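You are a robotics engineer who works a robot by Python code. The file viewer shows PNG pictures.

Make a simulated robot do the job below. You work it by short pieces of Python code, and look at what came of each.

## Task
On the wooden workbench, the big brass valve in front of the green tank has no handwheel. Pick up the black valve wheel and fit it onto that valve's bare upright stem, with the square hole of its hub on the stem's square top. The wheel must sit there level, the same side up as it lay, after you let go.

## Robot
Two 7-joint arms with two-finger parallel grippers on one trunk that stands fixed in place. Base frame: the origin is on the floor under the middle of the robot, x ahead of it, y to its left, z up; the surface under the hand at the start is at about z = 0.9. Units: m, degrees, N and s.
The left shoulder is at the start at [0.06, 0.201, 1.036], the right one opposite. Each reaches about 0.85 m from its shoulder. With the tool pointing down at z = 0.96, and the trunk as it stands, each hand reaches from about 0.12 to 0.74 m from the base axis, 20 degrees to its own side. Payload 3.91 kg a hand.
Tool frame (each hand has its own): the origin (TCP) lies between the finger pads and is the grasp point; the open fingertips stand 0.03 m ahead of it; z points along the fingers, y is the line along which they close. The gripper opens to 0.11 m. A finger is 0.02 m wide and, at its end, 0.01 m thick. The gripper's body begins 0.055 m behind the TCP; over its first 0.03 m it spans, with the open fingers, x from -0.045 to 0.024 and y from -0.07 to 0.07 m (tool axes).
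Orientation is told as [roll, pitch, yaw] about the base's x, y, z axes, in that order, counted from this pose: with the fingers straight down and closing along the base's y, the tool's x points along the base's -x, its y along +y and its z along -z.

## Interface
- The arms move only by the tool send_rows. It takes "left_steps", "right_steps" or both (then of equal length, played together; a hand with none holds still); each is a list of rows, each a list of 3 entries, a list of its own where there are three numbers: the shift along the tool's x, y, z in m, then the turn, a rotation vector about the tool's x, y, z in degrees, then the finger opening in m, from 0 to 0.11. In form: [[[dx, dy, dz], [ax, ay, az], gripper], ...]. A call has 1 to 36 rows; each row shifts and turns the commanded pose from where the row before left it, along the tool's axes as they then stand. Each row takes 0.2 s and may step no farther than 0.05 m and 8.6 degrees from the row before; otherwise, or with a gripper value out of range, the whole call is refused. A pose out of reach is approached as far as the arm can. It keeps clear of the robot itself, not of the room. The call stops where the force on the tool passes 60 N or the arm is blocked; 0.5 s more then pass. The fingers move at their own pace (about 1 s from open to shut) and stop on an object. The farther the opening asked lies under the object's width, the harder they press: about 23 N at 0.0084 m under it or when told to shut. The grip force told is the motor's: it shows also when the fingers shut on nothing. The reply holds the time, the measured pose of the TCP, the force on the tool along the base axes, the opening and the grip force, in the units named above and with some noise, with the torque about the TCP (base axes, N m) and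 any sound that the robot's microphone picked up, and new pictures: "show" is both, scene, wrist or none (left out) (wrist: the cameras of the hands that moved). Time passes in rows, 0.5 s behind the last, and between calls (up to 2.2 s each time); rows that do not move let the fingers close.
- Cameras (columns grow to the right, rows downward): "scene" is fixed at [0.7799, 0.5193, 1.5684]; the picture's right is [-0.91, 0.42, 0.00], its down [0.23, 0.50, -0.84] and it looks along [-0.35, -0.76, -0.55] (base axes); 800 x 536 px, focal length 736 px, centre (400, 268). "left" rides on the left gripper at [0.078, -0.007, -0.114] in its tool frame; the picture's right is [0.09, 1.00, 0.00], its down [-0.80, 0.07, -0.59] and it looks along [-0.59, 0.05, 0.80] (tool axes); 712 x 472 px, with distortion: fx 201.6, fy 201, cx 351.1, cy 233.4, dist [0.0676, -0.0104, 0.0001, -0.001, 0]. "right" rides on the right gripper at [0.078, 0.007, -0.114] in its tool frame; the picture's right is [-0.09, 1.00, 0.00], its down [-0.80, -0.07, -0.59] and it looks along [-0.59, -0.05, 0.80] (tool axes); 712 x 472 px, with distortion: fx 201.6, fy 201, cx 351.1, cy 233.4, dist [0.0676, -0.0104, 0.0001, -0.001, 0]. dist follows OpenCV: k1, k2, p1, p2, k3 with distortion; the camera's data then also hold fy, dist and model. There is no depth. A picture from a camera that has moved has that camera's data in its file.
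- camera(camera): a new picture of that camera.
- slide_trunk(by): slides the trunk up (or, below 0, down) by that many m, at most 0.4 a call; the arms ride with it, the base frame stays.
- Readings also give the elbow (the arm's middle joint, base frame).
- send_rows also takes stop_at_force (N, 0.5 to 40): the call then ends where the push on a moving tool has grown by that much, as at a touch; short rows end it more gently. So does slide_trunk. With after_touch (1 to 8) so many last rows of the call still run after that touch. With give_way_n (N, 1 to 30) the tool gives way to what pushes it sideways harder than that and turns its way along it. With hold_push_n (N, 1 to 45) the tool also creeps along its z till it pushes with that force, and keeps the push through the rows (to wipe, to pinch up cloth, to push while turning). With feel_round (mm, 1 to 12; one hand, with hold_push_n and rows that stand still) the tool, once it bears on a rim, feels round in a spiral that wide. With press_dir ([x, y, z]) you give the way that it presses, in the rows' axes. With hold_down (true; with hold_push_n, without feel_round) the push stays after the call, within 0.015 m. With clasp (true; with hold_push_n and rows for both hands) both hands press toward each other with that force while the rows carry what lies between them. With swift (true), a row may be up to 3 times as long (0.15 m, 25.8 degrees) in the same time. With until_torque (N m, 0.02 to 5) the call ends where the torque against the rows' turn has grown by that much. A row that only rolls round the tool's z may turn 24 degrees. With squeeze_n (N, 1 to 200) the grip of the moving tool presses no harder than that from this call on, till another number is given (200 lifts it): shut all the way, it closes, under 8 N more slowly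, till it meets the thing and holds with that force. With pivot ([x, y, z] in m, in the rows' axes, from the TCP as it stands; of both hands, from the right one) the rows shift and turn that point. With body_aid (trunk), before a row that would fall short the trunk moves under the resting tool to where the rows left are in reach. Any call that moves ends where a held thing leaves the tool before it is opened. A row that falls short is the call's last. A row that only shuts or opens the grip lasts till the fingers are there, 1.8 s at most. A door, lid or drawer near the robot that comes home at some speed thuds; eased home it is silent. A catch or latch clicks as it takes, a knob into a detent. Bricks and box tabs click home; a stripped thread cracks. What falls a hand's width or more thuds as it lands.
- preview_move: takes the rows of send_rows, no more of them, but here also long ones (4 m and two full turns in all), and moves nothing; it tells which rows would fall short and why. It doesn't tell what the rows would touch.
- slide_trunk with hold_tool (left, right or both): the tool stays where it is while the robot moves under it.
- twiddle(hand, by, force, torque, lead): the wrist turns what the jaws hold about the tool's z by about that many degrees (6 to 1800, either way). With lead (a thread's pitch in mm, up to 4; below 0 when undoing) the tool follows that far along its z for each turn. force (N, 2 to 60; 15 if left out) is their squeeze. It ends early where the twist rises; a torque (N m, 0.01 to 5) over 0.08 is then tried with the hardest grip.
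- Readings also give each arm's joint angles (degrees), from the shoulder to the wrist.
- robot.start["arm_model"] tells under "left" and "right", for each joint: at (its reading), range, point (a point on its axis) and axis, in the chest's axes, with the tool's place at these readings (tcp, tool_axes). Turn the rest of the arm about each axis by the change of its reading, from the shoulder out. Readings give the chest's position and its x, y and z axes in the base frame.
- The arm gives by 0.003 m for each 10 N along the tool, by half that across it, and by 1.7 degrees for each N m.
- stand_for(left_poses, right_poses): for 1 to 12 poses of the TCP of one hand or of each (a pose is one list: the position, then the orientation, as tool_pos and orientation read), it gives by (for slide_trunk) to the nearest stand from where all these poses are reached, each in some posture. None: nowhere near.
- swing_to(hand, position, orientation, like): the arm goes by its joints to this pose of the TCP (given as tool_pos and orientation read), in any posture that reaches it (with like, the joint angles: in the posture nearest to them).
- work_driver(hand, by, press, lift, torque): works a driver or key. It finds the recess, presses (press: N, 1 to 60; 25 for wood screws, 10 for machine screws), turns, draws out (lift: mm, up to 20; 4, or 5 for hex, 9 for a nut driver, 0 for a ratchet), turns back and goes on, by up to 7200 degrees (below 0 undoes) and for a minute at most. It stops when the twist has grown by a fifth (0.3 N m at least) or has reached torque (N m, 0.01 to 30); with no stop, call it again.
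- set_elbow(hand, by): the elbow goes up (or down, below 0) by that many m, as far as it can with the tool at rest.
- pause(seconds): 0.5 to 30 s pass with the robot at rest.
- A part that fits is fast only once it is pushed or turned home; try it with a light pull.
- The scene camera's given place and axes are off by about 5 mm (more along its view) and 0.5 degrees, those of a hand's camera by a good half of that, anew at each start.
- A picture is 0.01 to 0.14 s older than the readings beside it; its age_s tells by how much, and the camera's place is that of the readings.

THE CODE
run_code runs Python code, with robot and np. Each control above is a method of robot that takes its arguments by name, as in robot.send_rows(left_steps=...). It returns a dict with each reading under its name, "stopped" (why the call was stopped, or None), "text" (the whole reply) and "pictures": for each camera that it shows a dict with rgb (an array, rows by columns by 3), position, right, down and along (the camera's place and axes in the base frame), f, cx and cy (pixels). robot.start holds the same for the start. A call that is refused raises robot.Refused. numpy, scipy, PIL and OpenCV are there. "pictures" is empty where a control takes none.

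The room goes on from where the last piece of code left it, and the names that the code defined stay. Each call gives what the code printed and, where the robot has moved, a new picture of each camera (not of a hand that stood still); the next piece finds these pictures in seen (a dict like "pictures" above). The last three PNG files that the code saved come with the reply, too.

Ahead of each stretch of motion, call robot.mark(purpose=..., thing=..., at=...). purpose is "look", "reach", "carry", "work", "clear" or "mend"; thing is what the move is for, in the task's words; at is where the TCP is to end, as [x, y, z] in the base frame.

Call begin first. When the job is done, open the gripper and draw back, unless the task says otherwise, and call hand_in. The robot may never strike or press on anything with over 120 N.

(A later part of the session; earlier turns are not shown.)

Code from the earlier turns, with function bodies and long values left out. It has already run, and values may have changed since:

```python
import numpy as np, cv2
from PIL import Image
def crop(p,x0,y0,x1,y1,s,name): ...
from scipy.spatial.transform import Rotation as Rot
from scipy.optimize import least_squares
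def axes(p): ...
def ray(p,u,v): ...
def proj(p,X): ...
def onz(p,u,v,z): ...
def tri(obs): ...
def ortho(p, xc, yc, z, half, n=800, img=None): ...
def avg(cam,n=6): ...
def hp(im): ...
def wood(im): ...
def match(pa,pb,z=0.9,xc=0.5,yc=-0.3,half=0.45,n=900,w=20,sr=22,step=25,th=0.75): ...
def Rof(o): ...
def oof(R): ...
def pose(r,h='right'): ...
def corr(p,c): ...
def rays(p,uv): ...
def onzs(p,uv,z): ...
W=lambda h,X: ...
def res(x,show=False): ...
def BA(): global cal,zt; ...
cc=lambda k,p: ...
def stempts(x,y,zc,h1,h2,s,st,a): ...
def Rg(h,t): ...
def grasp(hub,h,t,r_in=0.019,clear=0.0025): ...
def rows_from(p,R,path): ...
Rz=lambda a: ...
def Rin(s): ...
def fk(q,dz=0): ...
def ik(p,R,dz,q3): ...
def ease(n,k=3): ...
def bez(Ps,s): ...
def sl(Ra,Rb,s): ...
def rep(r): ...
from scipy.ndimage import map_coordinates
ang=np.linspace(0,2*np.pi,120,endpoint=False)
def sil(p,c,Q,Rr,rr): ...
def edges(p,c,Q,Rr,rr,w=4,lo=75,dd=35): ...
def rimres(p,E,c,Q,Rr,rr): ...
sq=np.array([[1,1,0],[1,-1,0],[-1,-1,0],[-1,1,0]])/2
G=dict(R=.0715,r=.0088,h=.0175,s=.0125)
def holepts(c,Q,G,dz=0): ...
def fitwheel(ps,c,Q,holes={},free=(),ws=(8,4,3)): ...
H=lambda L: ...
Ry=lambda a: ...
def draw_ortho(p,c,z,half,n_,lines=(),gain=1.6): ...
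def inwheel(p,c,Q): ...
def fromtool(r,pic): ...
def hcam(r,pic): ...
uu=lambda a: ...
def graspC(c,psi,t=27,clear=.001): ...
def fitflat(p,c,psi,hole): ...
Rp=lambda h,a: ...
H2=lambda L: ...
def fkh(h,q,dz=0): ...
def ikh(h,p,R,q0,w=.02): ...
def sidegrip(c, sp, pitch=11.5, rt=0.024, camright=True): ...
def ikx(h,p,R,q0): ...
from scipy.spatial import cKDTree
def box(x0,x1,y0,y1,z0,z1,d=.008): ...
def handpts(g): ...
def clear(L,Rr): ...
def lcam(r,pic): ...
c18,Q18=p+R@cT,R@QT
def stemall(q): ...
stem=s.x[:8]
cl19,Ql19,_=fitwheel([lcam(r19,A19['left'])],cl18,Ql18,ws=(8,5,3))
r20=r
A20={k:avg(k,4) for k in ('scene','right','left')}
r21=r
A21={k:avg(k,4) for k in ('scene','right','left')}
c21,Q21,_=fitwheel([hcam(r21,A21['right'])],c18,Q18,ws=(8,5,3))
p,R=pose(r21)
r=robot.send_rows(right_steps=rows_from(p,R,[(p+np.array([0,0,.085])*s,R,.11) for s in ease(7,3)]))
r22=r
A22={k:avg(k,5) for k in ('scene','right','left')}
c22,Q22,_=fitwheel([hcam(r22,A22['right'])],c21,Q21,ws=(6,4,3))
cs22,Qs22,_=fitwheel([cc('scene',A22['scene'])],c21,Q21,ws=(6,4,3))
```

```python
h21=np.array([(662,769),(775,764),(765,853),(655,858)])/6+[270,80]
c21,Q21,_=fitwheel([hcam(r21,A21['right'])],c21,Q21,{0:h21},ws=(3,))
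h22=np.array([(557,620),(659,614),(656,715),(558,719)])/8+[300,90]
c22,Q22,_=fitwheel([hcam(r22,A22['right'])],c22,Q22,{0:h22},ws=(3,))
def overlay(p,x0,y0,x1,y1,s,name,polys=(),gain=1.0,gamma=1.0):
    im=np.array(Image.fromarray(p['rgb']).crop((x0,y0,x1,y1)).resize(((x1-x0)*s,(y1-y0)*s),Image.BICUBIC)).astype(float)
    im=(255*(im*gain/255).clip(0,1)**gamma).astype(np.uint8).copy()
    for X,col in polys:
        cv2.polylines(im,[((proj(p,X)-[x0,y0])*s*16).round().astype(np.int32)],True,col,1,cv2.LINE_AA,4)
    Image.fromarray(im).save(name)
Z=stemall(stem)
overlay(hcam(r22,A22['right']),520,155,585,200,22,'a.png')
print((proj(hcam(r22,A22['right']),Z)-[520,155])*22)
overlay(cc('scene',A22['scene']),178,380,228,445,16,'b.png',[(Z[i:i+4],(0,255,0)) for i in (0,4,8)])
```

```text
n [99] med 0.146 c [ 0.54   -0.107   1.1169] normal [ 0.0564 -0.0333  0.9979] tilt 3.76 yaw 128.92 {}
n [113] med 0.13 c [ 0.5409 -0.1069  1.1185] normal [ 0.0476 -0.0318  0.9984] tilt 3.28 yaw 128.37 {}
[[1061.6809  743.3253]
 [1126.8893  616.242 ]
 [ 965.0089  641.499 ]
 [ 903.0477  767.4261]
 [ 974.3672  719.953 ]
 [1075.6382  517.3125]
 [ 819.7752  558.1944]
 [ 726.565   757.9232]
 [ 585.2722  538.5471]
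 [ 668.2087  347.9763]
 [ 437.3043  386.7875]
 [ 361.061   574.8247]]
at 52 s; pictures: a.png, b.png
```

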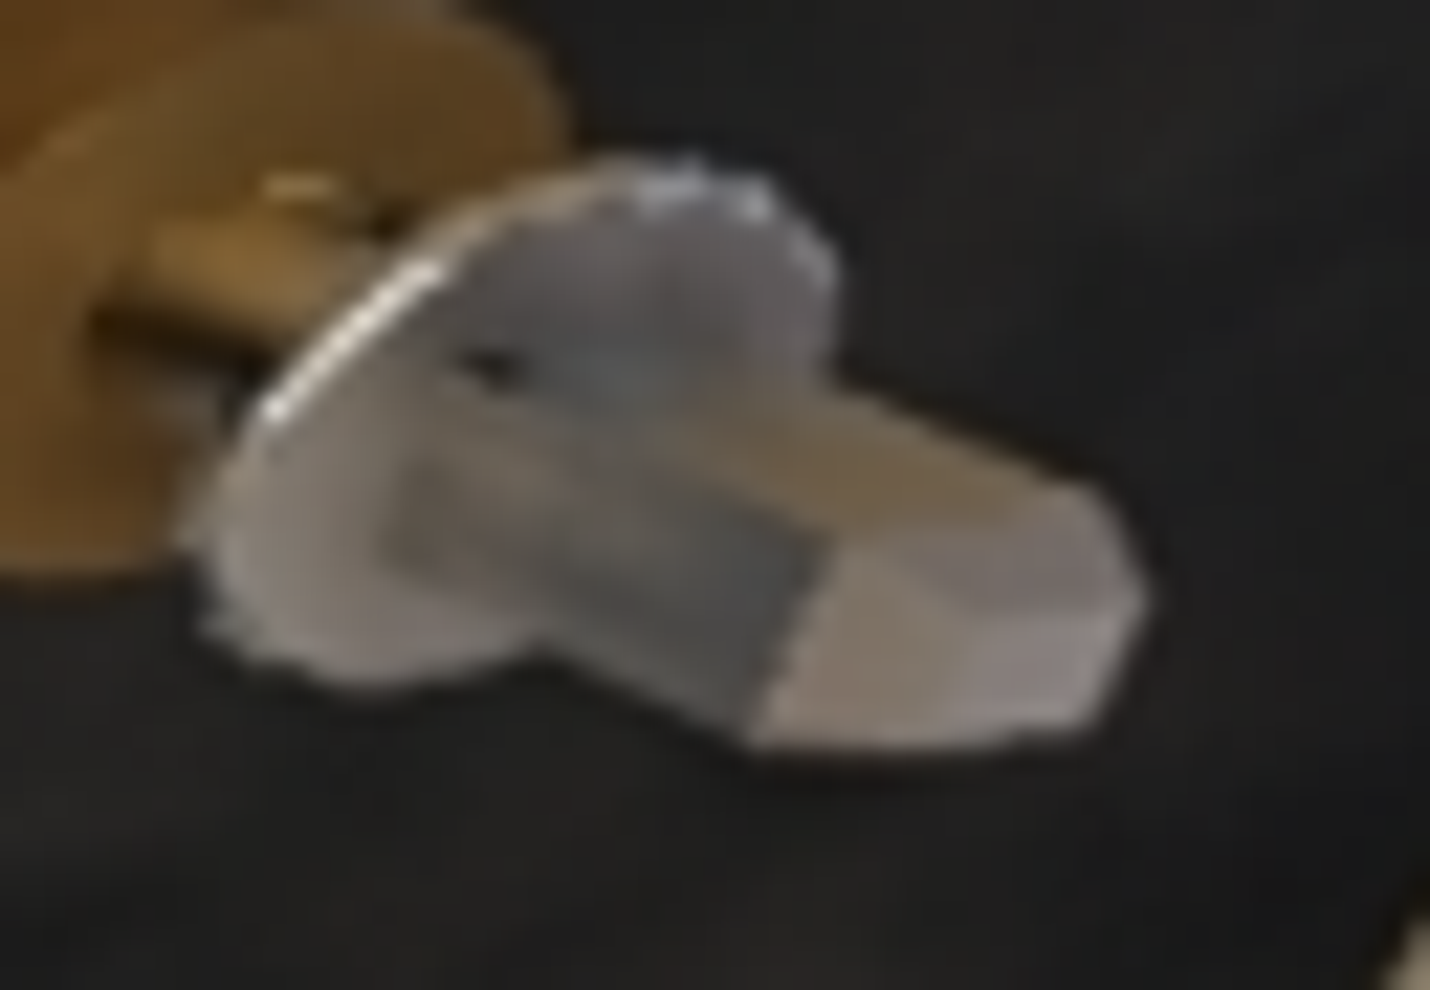

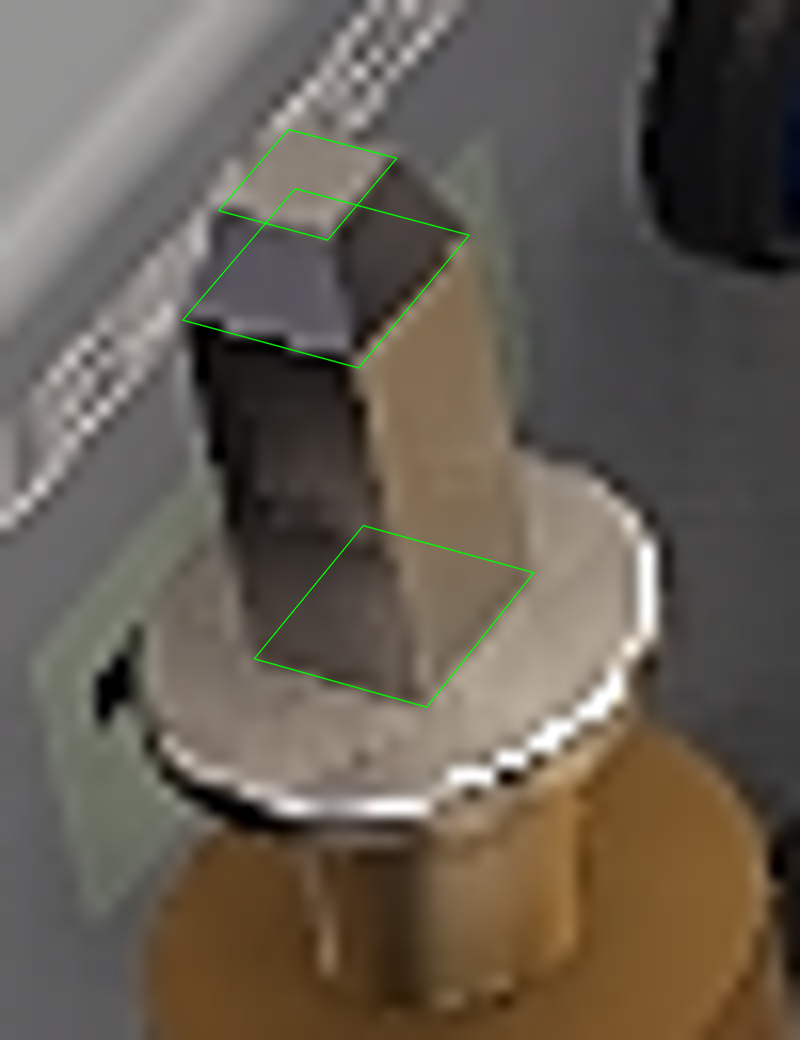

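```python
pl,Rl=pose(r22,'left')
cW=(c22+cs22)/2; nW=(Q22[:,2]+Qs22[:,2]); nW/=np.linalg.norm(nW)
QW=Rot.from_rotvec(np.cross([0,0,1],nW)).as_matrix()@Rz(128.3)
cTL,QTL=Rl.T@(cW-pl),Rl.T@QW
RF=Rz(135.4)@QTL.T; cA=np.array([stem[0],stem[1],1.1165+.0088+.016])
N=16; es=(1-np.cos(np.pi*np.arange(1,N+1)/N))/2
path=[]
for s in es:
    Q=sl(Rl,RF,min(1,s*1.3)); path.append((bez([cW,cW+[.03,.02,.034],cA+[-.03,-.012,.014],cA],s)-Q@cTL,Q,0.0))
pr,Rr=pose(r22); tr=cKDTree(pr+handpts(.11)@Rr.T)
print([round(tr.query(q+handpts(.02)@Q.T)[0].min(),3) for q,Q,_ in path]); print(np.array([q+Q@cTL for q,Q,_ in path])[::2],oof(RF))
rw=rows_from(pl,Rl,path)
pv=robot.preview_move(left_steps=rows_from(pl,Rl,path+[(path[-1][0]-[0,0,.052],RF,0.0)])); print(pv['text'])
if pv['text']=='every row is in reach':
    robot.mark(purpose='carry',thing='black valve wheel',at=(path[-1][0]-[0,0,.05]).tolist())
    r=robot.send_rows(left_steps=rw); print(r['text'],path[-1][0]); r23=r
    A23={k:avg(k,5) for k in ('scene','right','left')}
    crop(A23['scene'],90,280,330,470,6,'a.png'); crop(A23['right'],470,80,712,290,6,'b.png'); crop(A23['left'],310,90,490,270,7,'c.png')
```

```text
[np.float64(0.056), np.float64(0.052), np.float64(0.046), np.float64(0.039), np.float64(0.032), np.float64(0.026), np.float64(0.031), np.float64(0.05), np.float64(0.071), np.float64(0.078), np.float64(0.072), np.float64(0.07), np.float64(0.069), np.float64(0.07), np.float64(0.07), np.float64(0.071)]
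[[ 0.5417 -0.1059  1.1207]
 [ 0.5505 -0.1003  1.1276]
 [ 0.5742 -0.0864  1.1377]
 [ 0.6147 -0.0635  1.1461]
 [ 0.6628 -0.0374  1.1495]
 [ 0.7033 -0.0162  1.1481]
 [ 0.7269 -0.0045  1.1445]
 [ 0.7357 -0.0006  1.1417]] [-103.7322    0.2105   64.2939]
every row is in reach
time_s: 55.5
left_tool_pos: [0.6869, 0.0236, 1.1508]
left_orientation: [-104.6, 0.3, 64.5]
left_contact_force: [0.3, 0.0, -11.3]
left_torque: [0.25, 0.59, -0.01]
left_grip_width: 0.0186
left_gripper_force: 23.8
left_joint angles: [-16.0, 43.3, -3.1, 90.4, -18.7, -51.4, 87.7]
left_elbow: [0.2818, 0.2293, 1.2897]
right_tool_pos: [0.52, -0.125, 1.2348]
right_orientation: [0.2, -0.1, -49.4]
right_contact_force: [-0.4, 0.2, -0.4]
right_torque: [-0.01, 0.02, 0.02]
right_grip_width: 0.1099
right_gripper_force: 0.0
right_joint angles: [-18.5, 36.8, 16.6, 38.3, -29.6, 114.2, 71.7]
right_elbow: [0.2507, -0.2339, 1.3124]
left joints allow a turn about the tool's z of: [360.0, -250.0]
trunk travel left (down, up): [-0.48, 0.11]
chest position: [0.0045, 0.0, 1.0354]
chest axes: [[1.0, 0.0, -0.0034], [0.0, 1.0, 0.0001], [0.0034, -0.0001, 1.0]] [0.6877 0.0242 1.147 ]
at 55 s; pictures: scene, left, a.png, b.png, c.png
```

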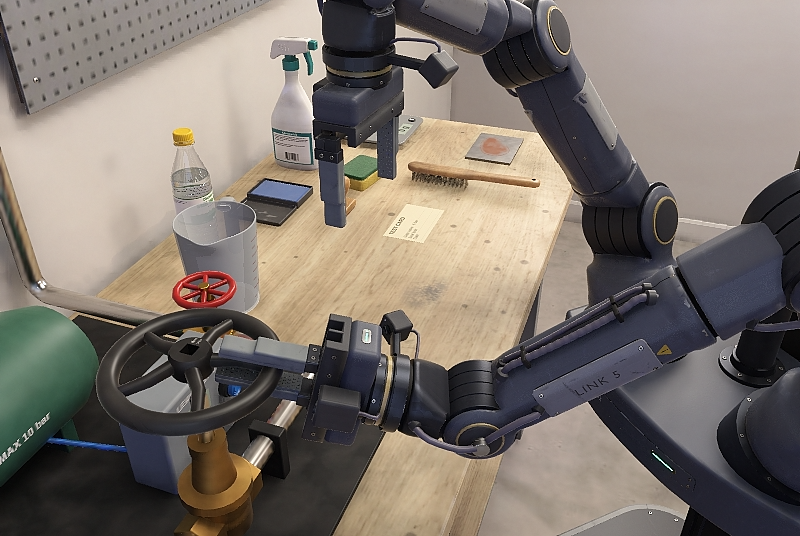

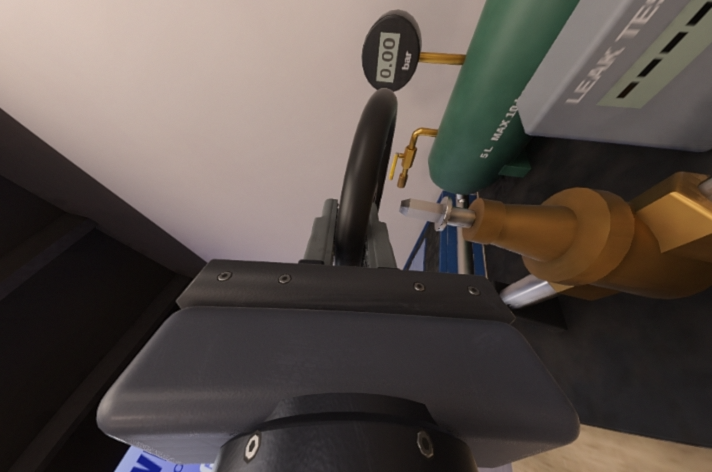

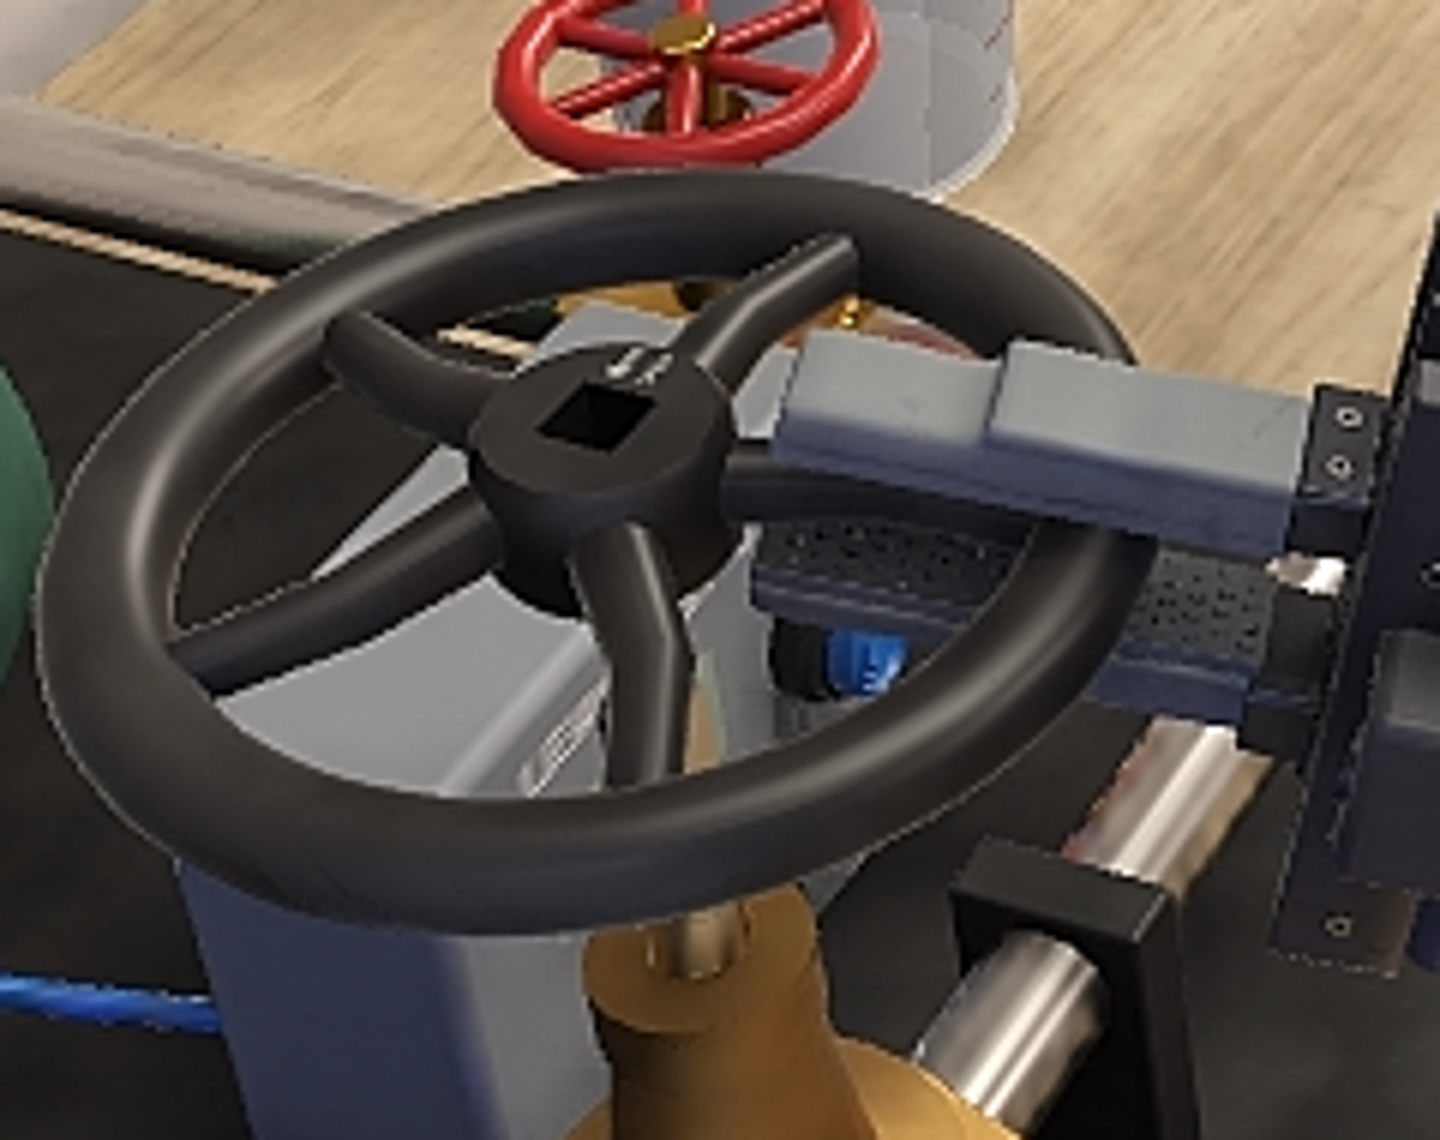

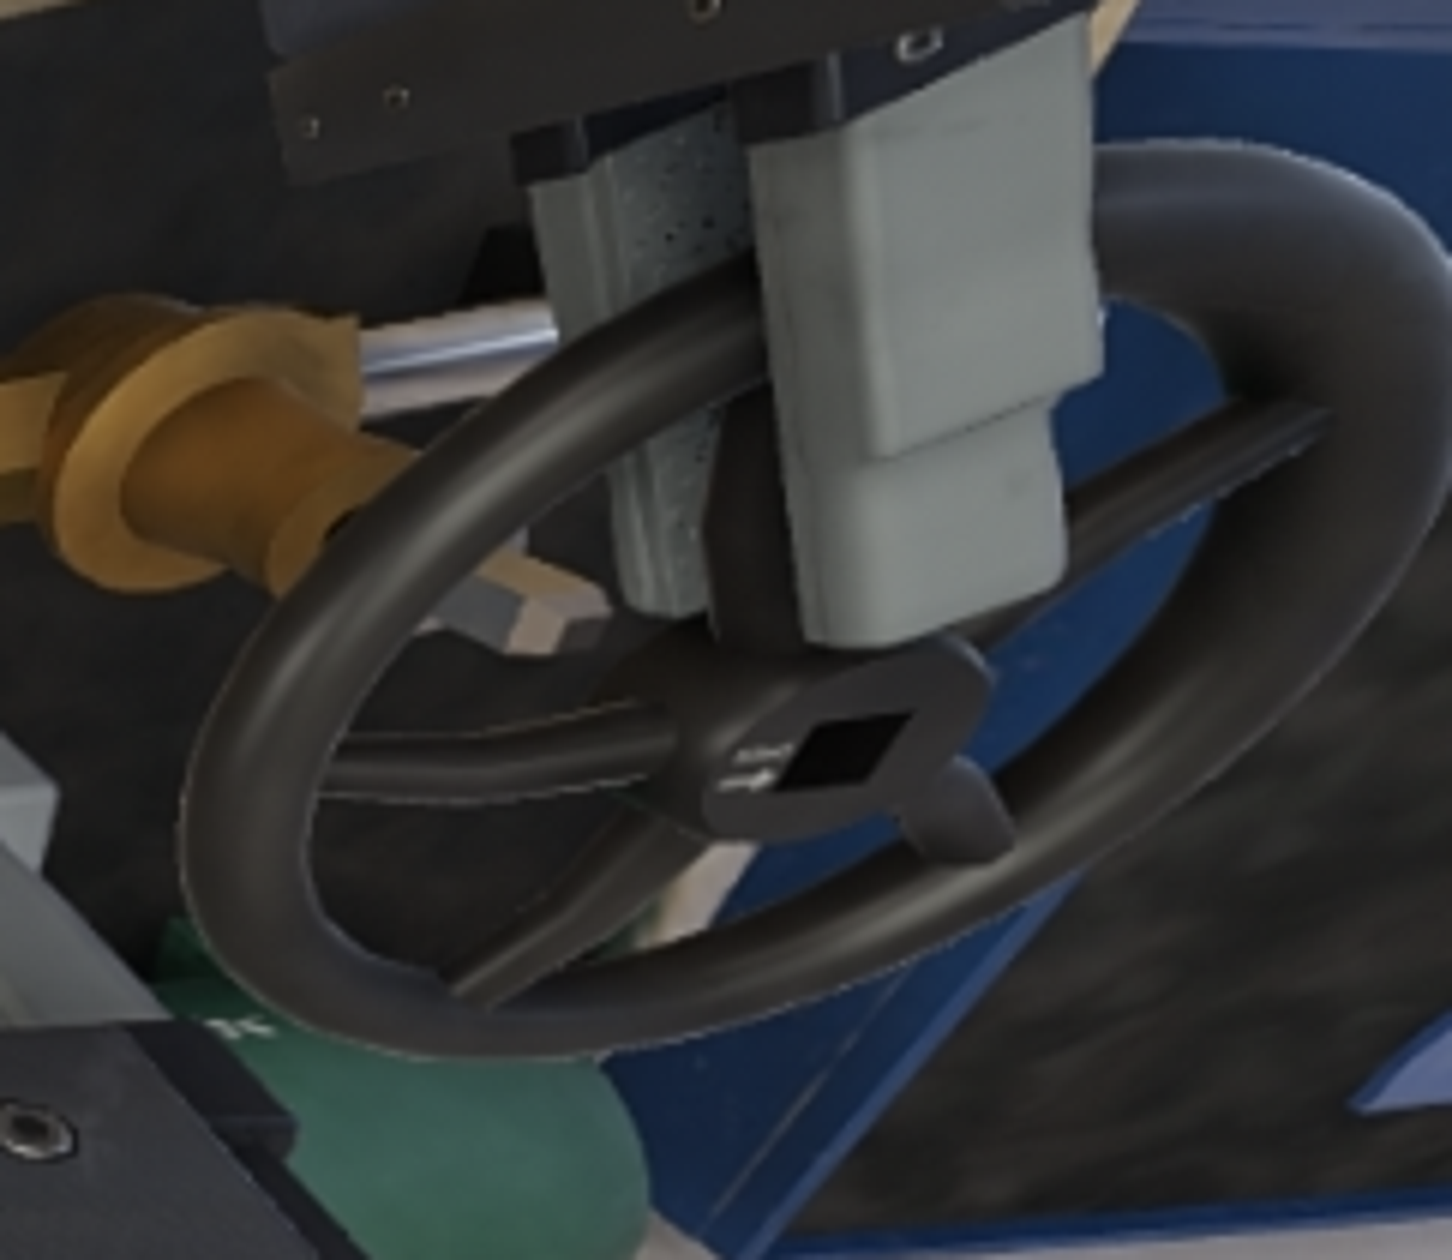

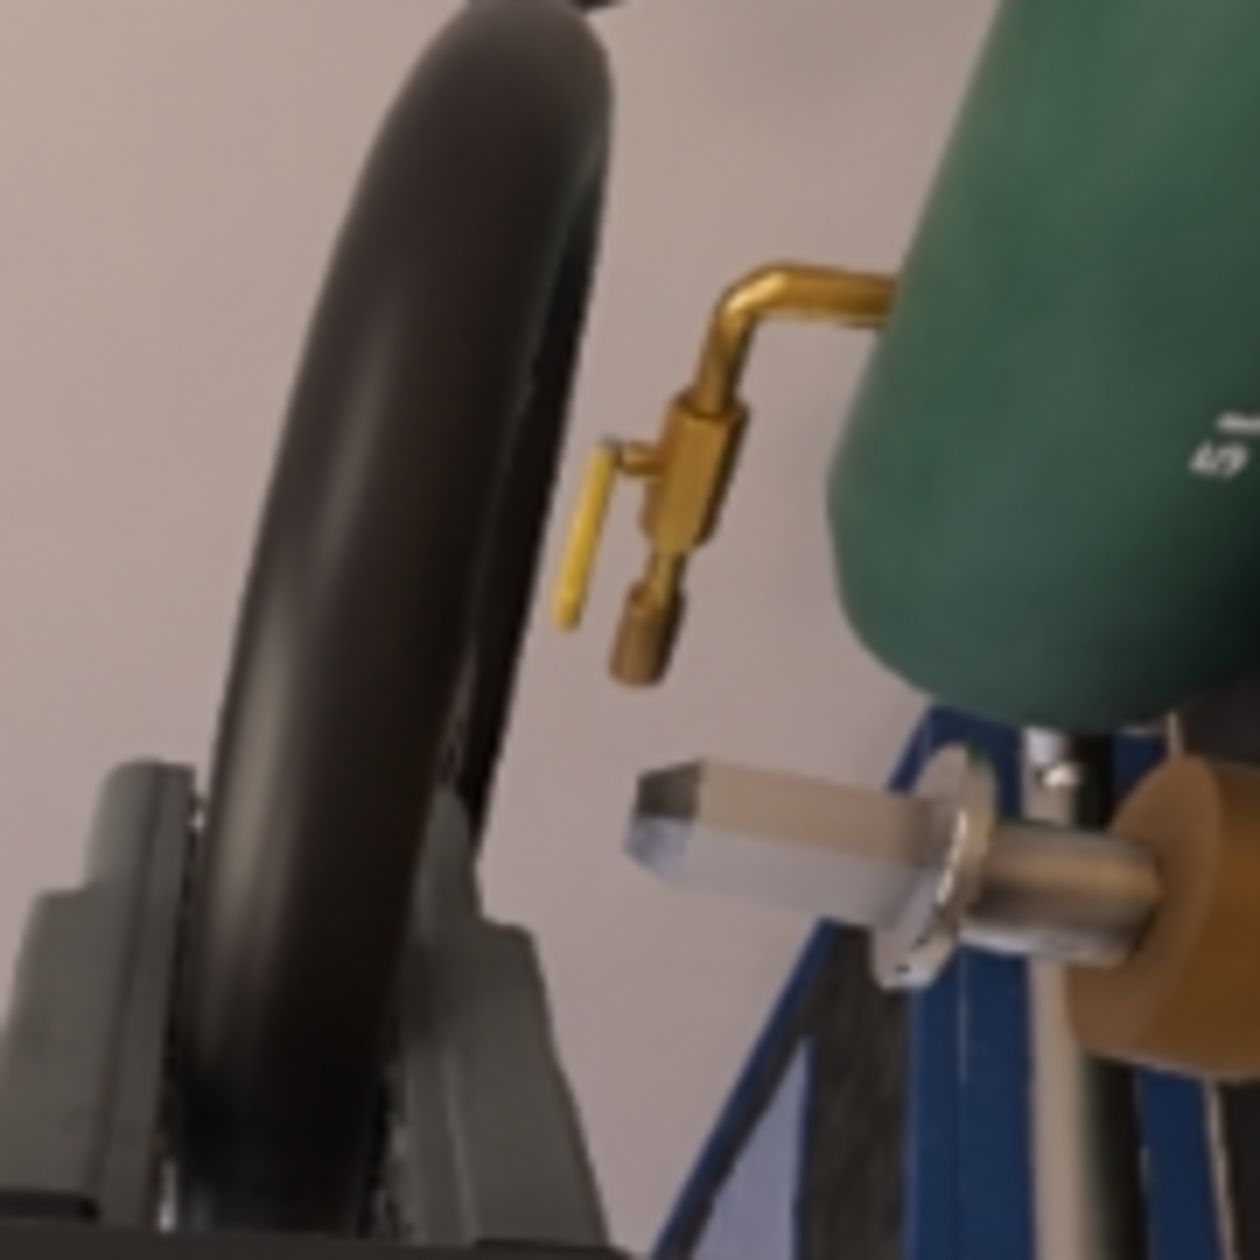

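```python
rref=hcam(r22,A22['right'])
ob=np.array([(1090,728),(1152,597),(978,622),(1092,492),(838,538),(748,748)])/22+[520,155]
off0=(ob-proj(rref,Z[[0,1,2,5,6,7]])).mean(0); print(off0)
def rcam(pic,boxes=((472,125,520,182),)):
    g=lambda p:cv2.cvtColor(p['rgb'],cv2.COLOR_RGB2GRAY).astype(np.float32); sh=[]
    for x0,y0,x1,y1 in boxes:
        w=np.eye(2,3,dtype=np.float32); w[:,2]=[x0,y0]
        e,w=cv2.findTransformECC(g(A22['right'])[y0:y1,x0:x1].copy(),g(pic),w,cv2.MOTION_TRANSLATION,(3,100,1e-6),None,3); sh.append(w[:,2]-[x0,y0]); print('shift',sh[-1],round(e,3))
    q=dict(rref); q['rgb']=pic['rgb']; d=off0+np.mean(sh,0); q['cx']=rref['cx']+d[0]; q['cy']=rref['cy']+d[1]; return q
rc=rcam(A23['right']); sc=cc('scene',A23['scene'])
print((proj(rc,Z[[1,2,5,6,7]])-[470,80])*6)
hs=np.array([(660,402),(617,454),(535,432),(580,384)])/6+[90,280]; hr=np.array([(820,720),(918,711),(868,785),(772,793)])/6+[470,80]
def refine_quad(p,q,w=2.2):
    g=p['rgb'].astype(float).mean(2); c=q.mean(0); Ls=[]; ts=np.arange(-w,w+.01,.1)
    for i in range(4):
        a,b=q[i],q[(i+1)%4]; d=(b-a)/np.linalg.norm(b-a); nn=np.array([d[1],-d[0]]); nn*=np.sign(nn@((a+b)/2-c)); pts=[]
        for s in np.linspace(.2,.8,15):
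            u=a+(b-a)*s; xy=u+ts[:,None]*nn-.5; f=map_coordinates(g,[xy[:,1],xy[:,0]],order=3); gr=np.maximum(np.gradient(f),0)**2
            pts.append(u+nn*(gr@ts)/gr.sum())
        pts=np.array(pts); m=pts.mean(0); v=np.linalg.svd(pts-m)[2][1]; Ls.append(np.r_[v,-v@m])
    out=[np.cross(Ls[i-1],Ls[i]) for i in range(4)]; return np.array([o[:2]/o[2] for o in out])
def holefit(sc,rc,hs,hr):
    hs,hr=refine_quad(sc,hs),refine_quad(rc,hr)
    f=lambda x:x[:3]+(sq*x[4])@Rz(x[3]).T
    s=least_squares(lambda x:np.r_[(proj(sc,f(x))-hs).ravel(),(proj(rc,f(x))-hr).ravel()],[.736,0,1.15,135,.0125],x_scale=[.001]*3+[1,.001]); x=s.x
    ys=[least_squares(lambda y:(proj(p,f(np.r_[y[:2],x[2],y[2:]]))-h).ravel(),x[[0,1,3,4]],x_scale=[.001,.001,1,.001]).x for p,h in ((sc,hs),(rc,hr))]
    print('hole top',x,'res',np.std(s.fun).round(2),'per cam',ys,'offset mm',(x[:2]-stem[:2])*1000); return x,hs,hr
x23,hs,hr=holefit(sc,rc,hs,hr)
pl,Rl=pose(r23,'left'); ce,Qe=pl+Rl@cTL,Rl@QTL; print('by arm',ce,Qe[:,2],np.degrees(np.arctan2(Qe[1,0],Qe[0,0])))
c23,Q23,_=fitwheel([sc,rc],x23[:3]-[0,0,.0195],Qe,{0:hs,1:hr},free=('h',),ws=(4,3))
def wpolys(p,c,Q):
    e=np.c_[np.cos(ang),np.sin(ang),0*ang]@Q.T; tg=np.c_[-np.sin(ang),np.cos(ang),0*ang]@Q.T
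    X=c+G['R']*e; nn=np.cross(tg,X-p['position']); nn/=np.linalg.norm(nn,axis=1)[:,None]
    return [(X+s*G['r']*nn,(255,255,0)) for s in (1,-1)]+[(holepts(c,Q,G),(255,0,0))]+[(Z[i:i+4],(0,255,0)) for i in (0,4)]
overlay(sc,90,280,330,470,6,'a.png',wpolys(sc,c23,Q23),gamma=.7); overlay(rc,470,80,712,290,6,'b.png',wpolys(rc,c23,Q23),gamma=.7)
```

```text
[ 0.9276 -0.8295]
shift [-0.2361  0.007 ] 0.967
[[611.4821 613.131 ]
 [567.3329 620.0193]
 [597.5046 586.1502]
 [527.7237 597.2998]
 [502.3028 651.7713]]
hole top [  0.7357  -0.0008   1.1647 135.0316   0.0129] res 0.14 per cam [array([  0.7357,  -0.0009, 134.7882,   0.0129]), array([  0.7355,  -0.0007, 135.1989,   0.0129])] offset mm [-0.9526 -0.5532]
by arm [ 0.736  -0.0007  1.1459] [-0.013   0.0079  0.9999] 135.60853310100907
n [77, 7] med 0.143 c [ 0.736  -0.0008  1.1459] normal [-0.0135  0.0043  0.9999] tilt 0.81 yaw 135.14 {'h': np.float64(0.01884)}
at 55 s; pictures: a.png, b.png
```

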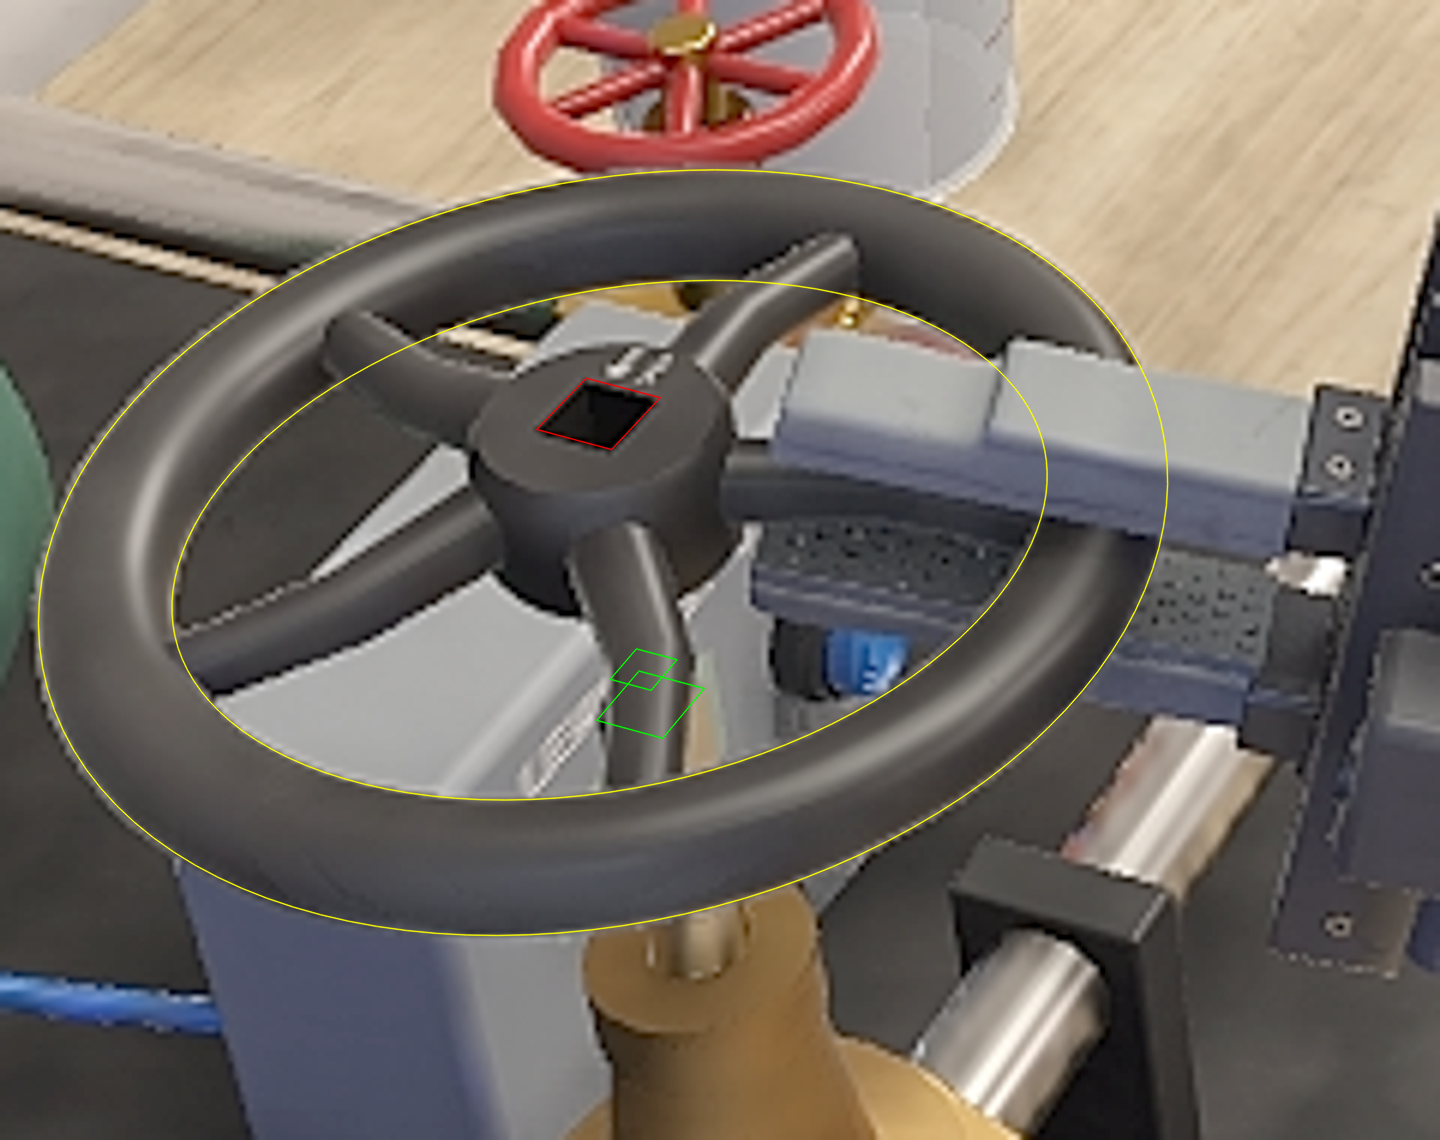

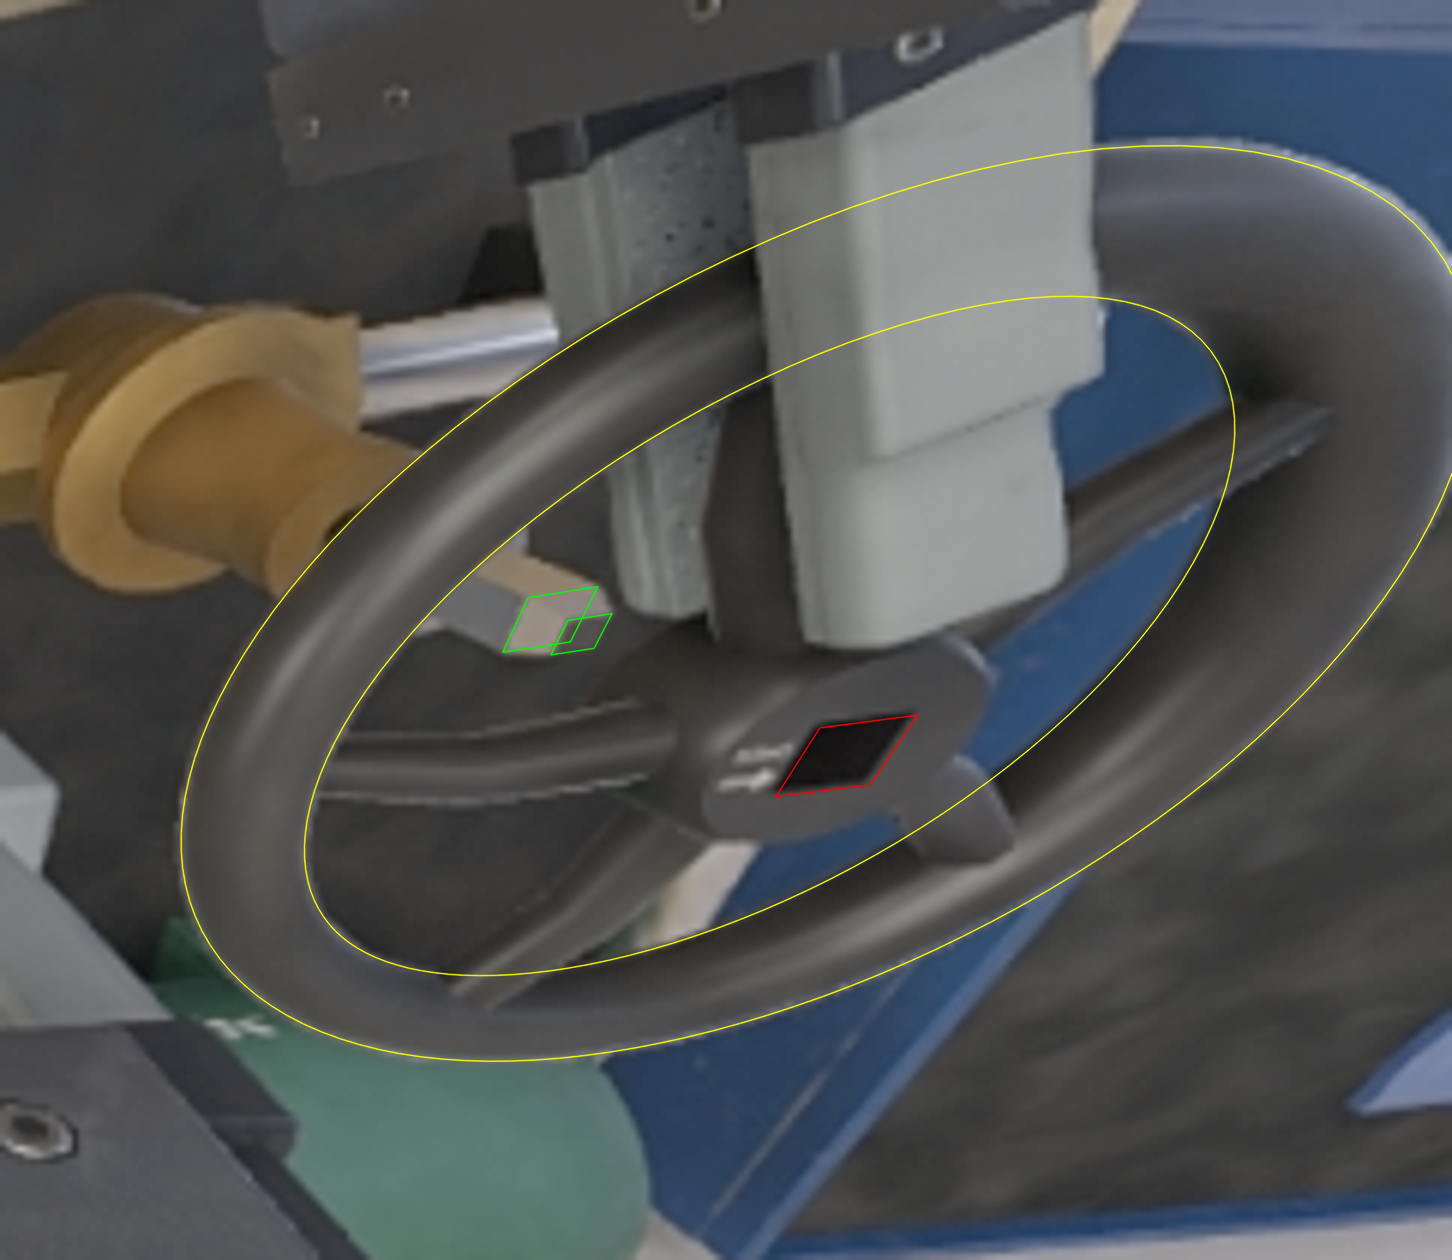

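```python
def lower(r,c,Q,ce,Qe,n,k=2,**kw):
    pl,Rl=pose(r,'left'); ct=Rl.T@(c-pl); Re=Qe@Q.T@Rl; path=[]
    for s in ease(n,k):
        s2=min(1,s*2.2); B=sl(Rl,Re,s2); cc_=c+(ce-c)*np.array([s2,s2,s]); path.append((cc_-B@ct,B,0.0))
    r=robot.send_rows(left_steps=rows_from(pl,Rl,path),**kw)
    print('\n'.join(l for l in r['text'].split('\n') if not l.startswith(('right','chest axes'))),path[-1][0]); return r
r24=lower(r23,c23,Q23,np.array([stem[0],stem[1],1.1215]),Rz(135.4),8,stop_at_force=8)
def look(r,cprev,rprev):
    A={k:avg(k,4) for k in ('scene','right','left')}
    rc=rcam(A['right'],((630,20,700,60),)) if False else rcam(A['right'],((60,180,240,270),)); sc=cc('scene',A['scene'])
    pl,Rl=pose(r,'left'); ce,Qe=pl+Rl@cTL,Rl@QTL
    print('by arm',ce,Qe[:,2]); return A,sc,rc,ce,Qe
A24,sc,rc,ce,Qe=look(r24,c23,r23)
rc=rcam(A23['right']); rc['rgb']=A24['right']['rgb']; rcam(A23['right'],((60,180,240,270),))
G['h']=.019
hs,hr=[refine_quad(p,proj(p,holepts(ce,Qe,G)),3) for p in (sc,rc)]
x24,hs,hr=holefit(sc,rc,hs,hr)
c24,Q24,_=fitwheel([sc,rc],x24[:3]-[0,0,.019],Qe,{0:hs,1:hr},ws=(4,3))
overlay(sc,90,300,330,490,6,'a.png',wpolys(sc,c24,Q24),gamma=.7); overlay(rc,460,70,700,280,6,'b.png',wpolys(rc,c24,Q24),gamma=.7); crop(A24['left'],310,120,460,270,7,'c.png')
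```

```text
time_s: 58.1
left_tool_pos: [0.6872, 0.0224, 1.1287]
left_orientation: [-104.1, 0.3, 64.7]
left_contact_force: [-0.6, 0.1, -11.4]
left_torque: [0.3, 0.53, 0.01]
left_grip_width: 0.0186
left_gripper_force: 22.5
left_joint angles: [-15.1, 45.5, -3.0, 91.1, -18.9, -53.9, 87.1]
left_elbow: [0.293, 0.2243, 1.2794]
left joints allow a turn about the tool's z of: [360.0, -240.0]
trunk travel left (down, up): [-0.48, 0.11]
chest position: [0.0044, 0.0, 1.0354] [0.6875 0.0239 1.1272]
shift [ 0.1446 -0.1673] 0.999
by arm [ 0.7364 -0.0017  1.1233] [-0.0051  0.0042  1.    ]
shift [-0.2361  0.007 ] 0.967
shift [ 0.2018 -0.1493] 0.998
hole top [  0.7358  -0.0012   1.1414 132.9705   0.0132] res 0.45 per cam [array([  0.7359,  -0.0013, 131.9024,   0.0134]), array([  0.7357,  -0.0012, 133.8793,   0.013 ])] offset mm [-0.8137 -0.9911]
n [61, 32] med 0.145 c [ 0.7363 -0.0011  1.1221] normal [-0.0048  0.0014  1.    ] tilt 0.29 yaw 134.27 {}
at 58 s; pictures: scene, left, a.png, b.png, c.png
```

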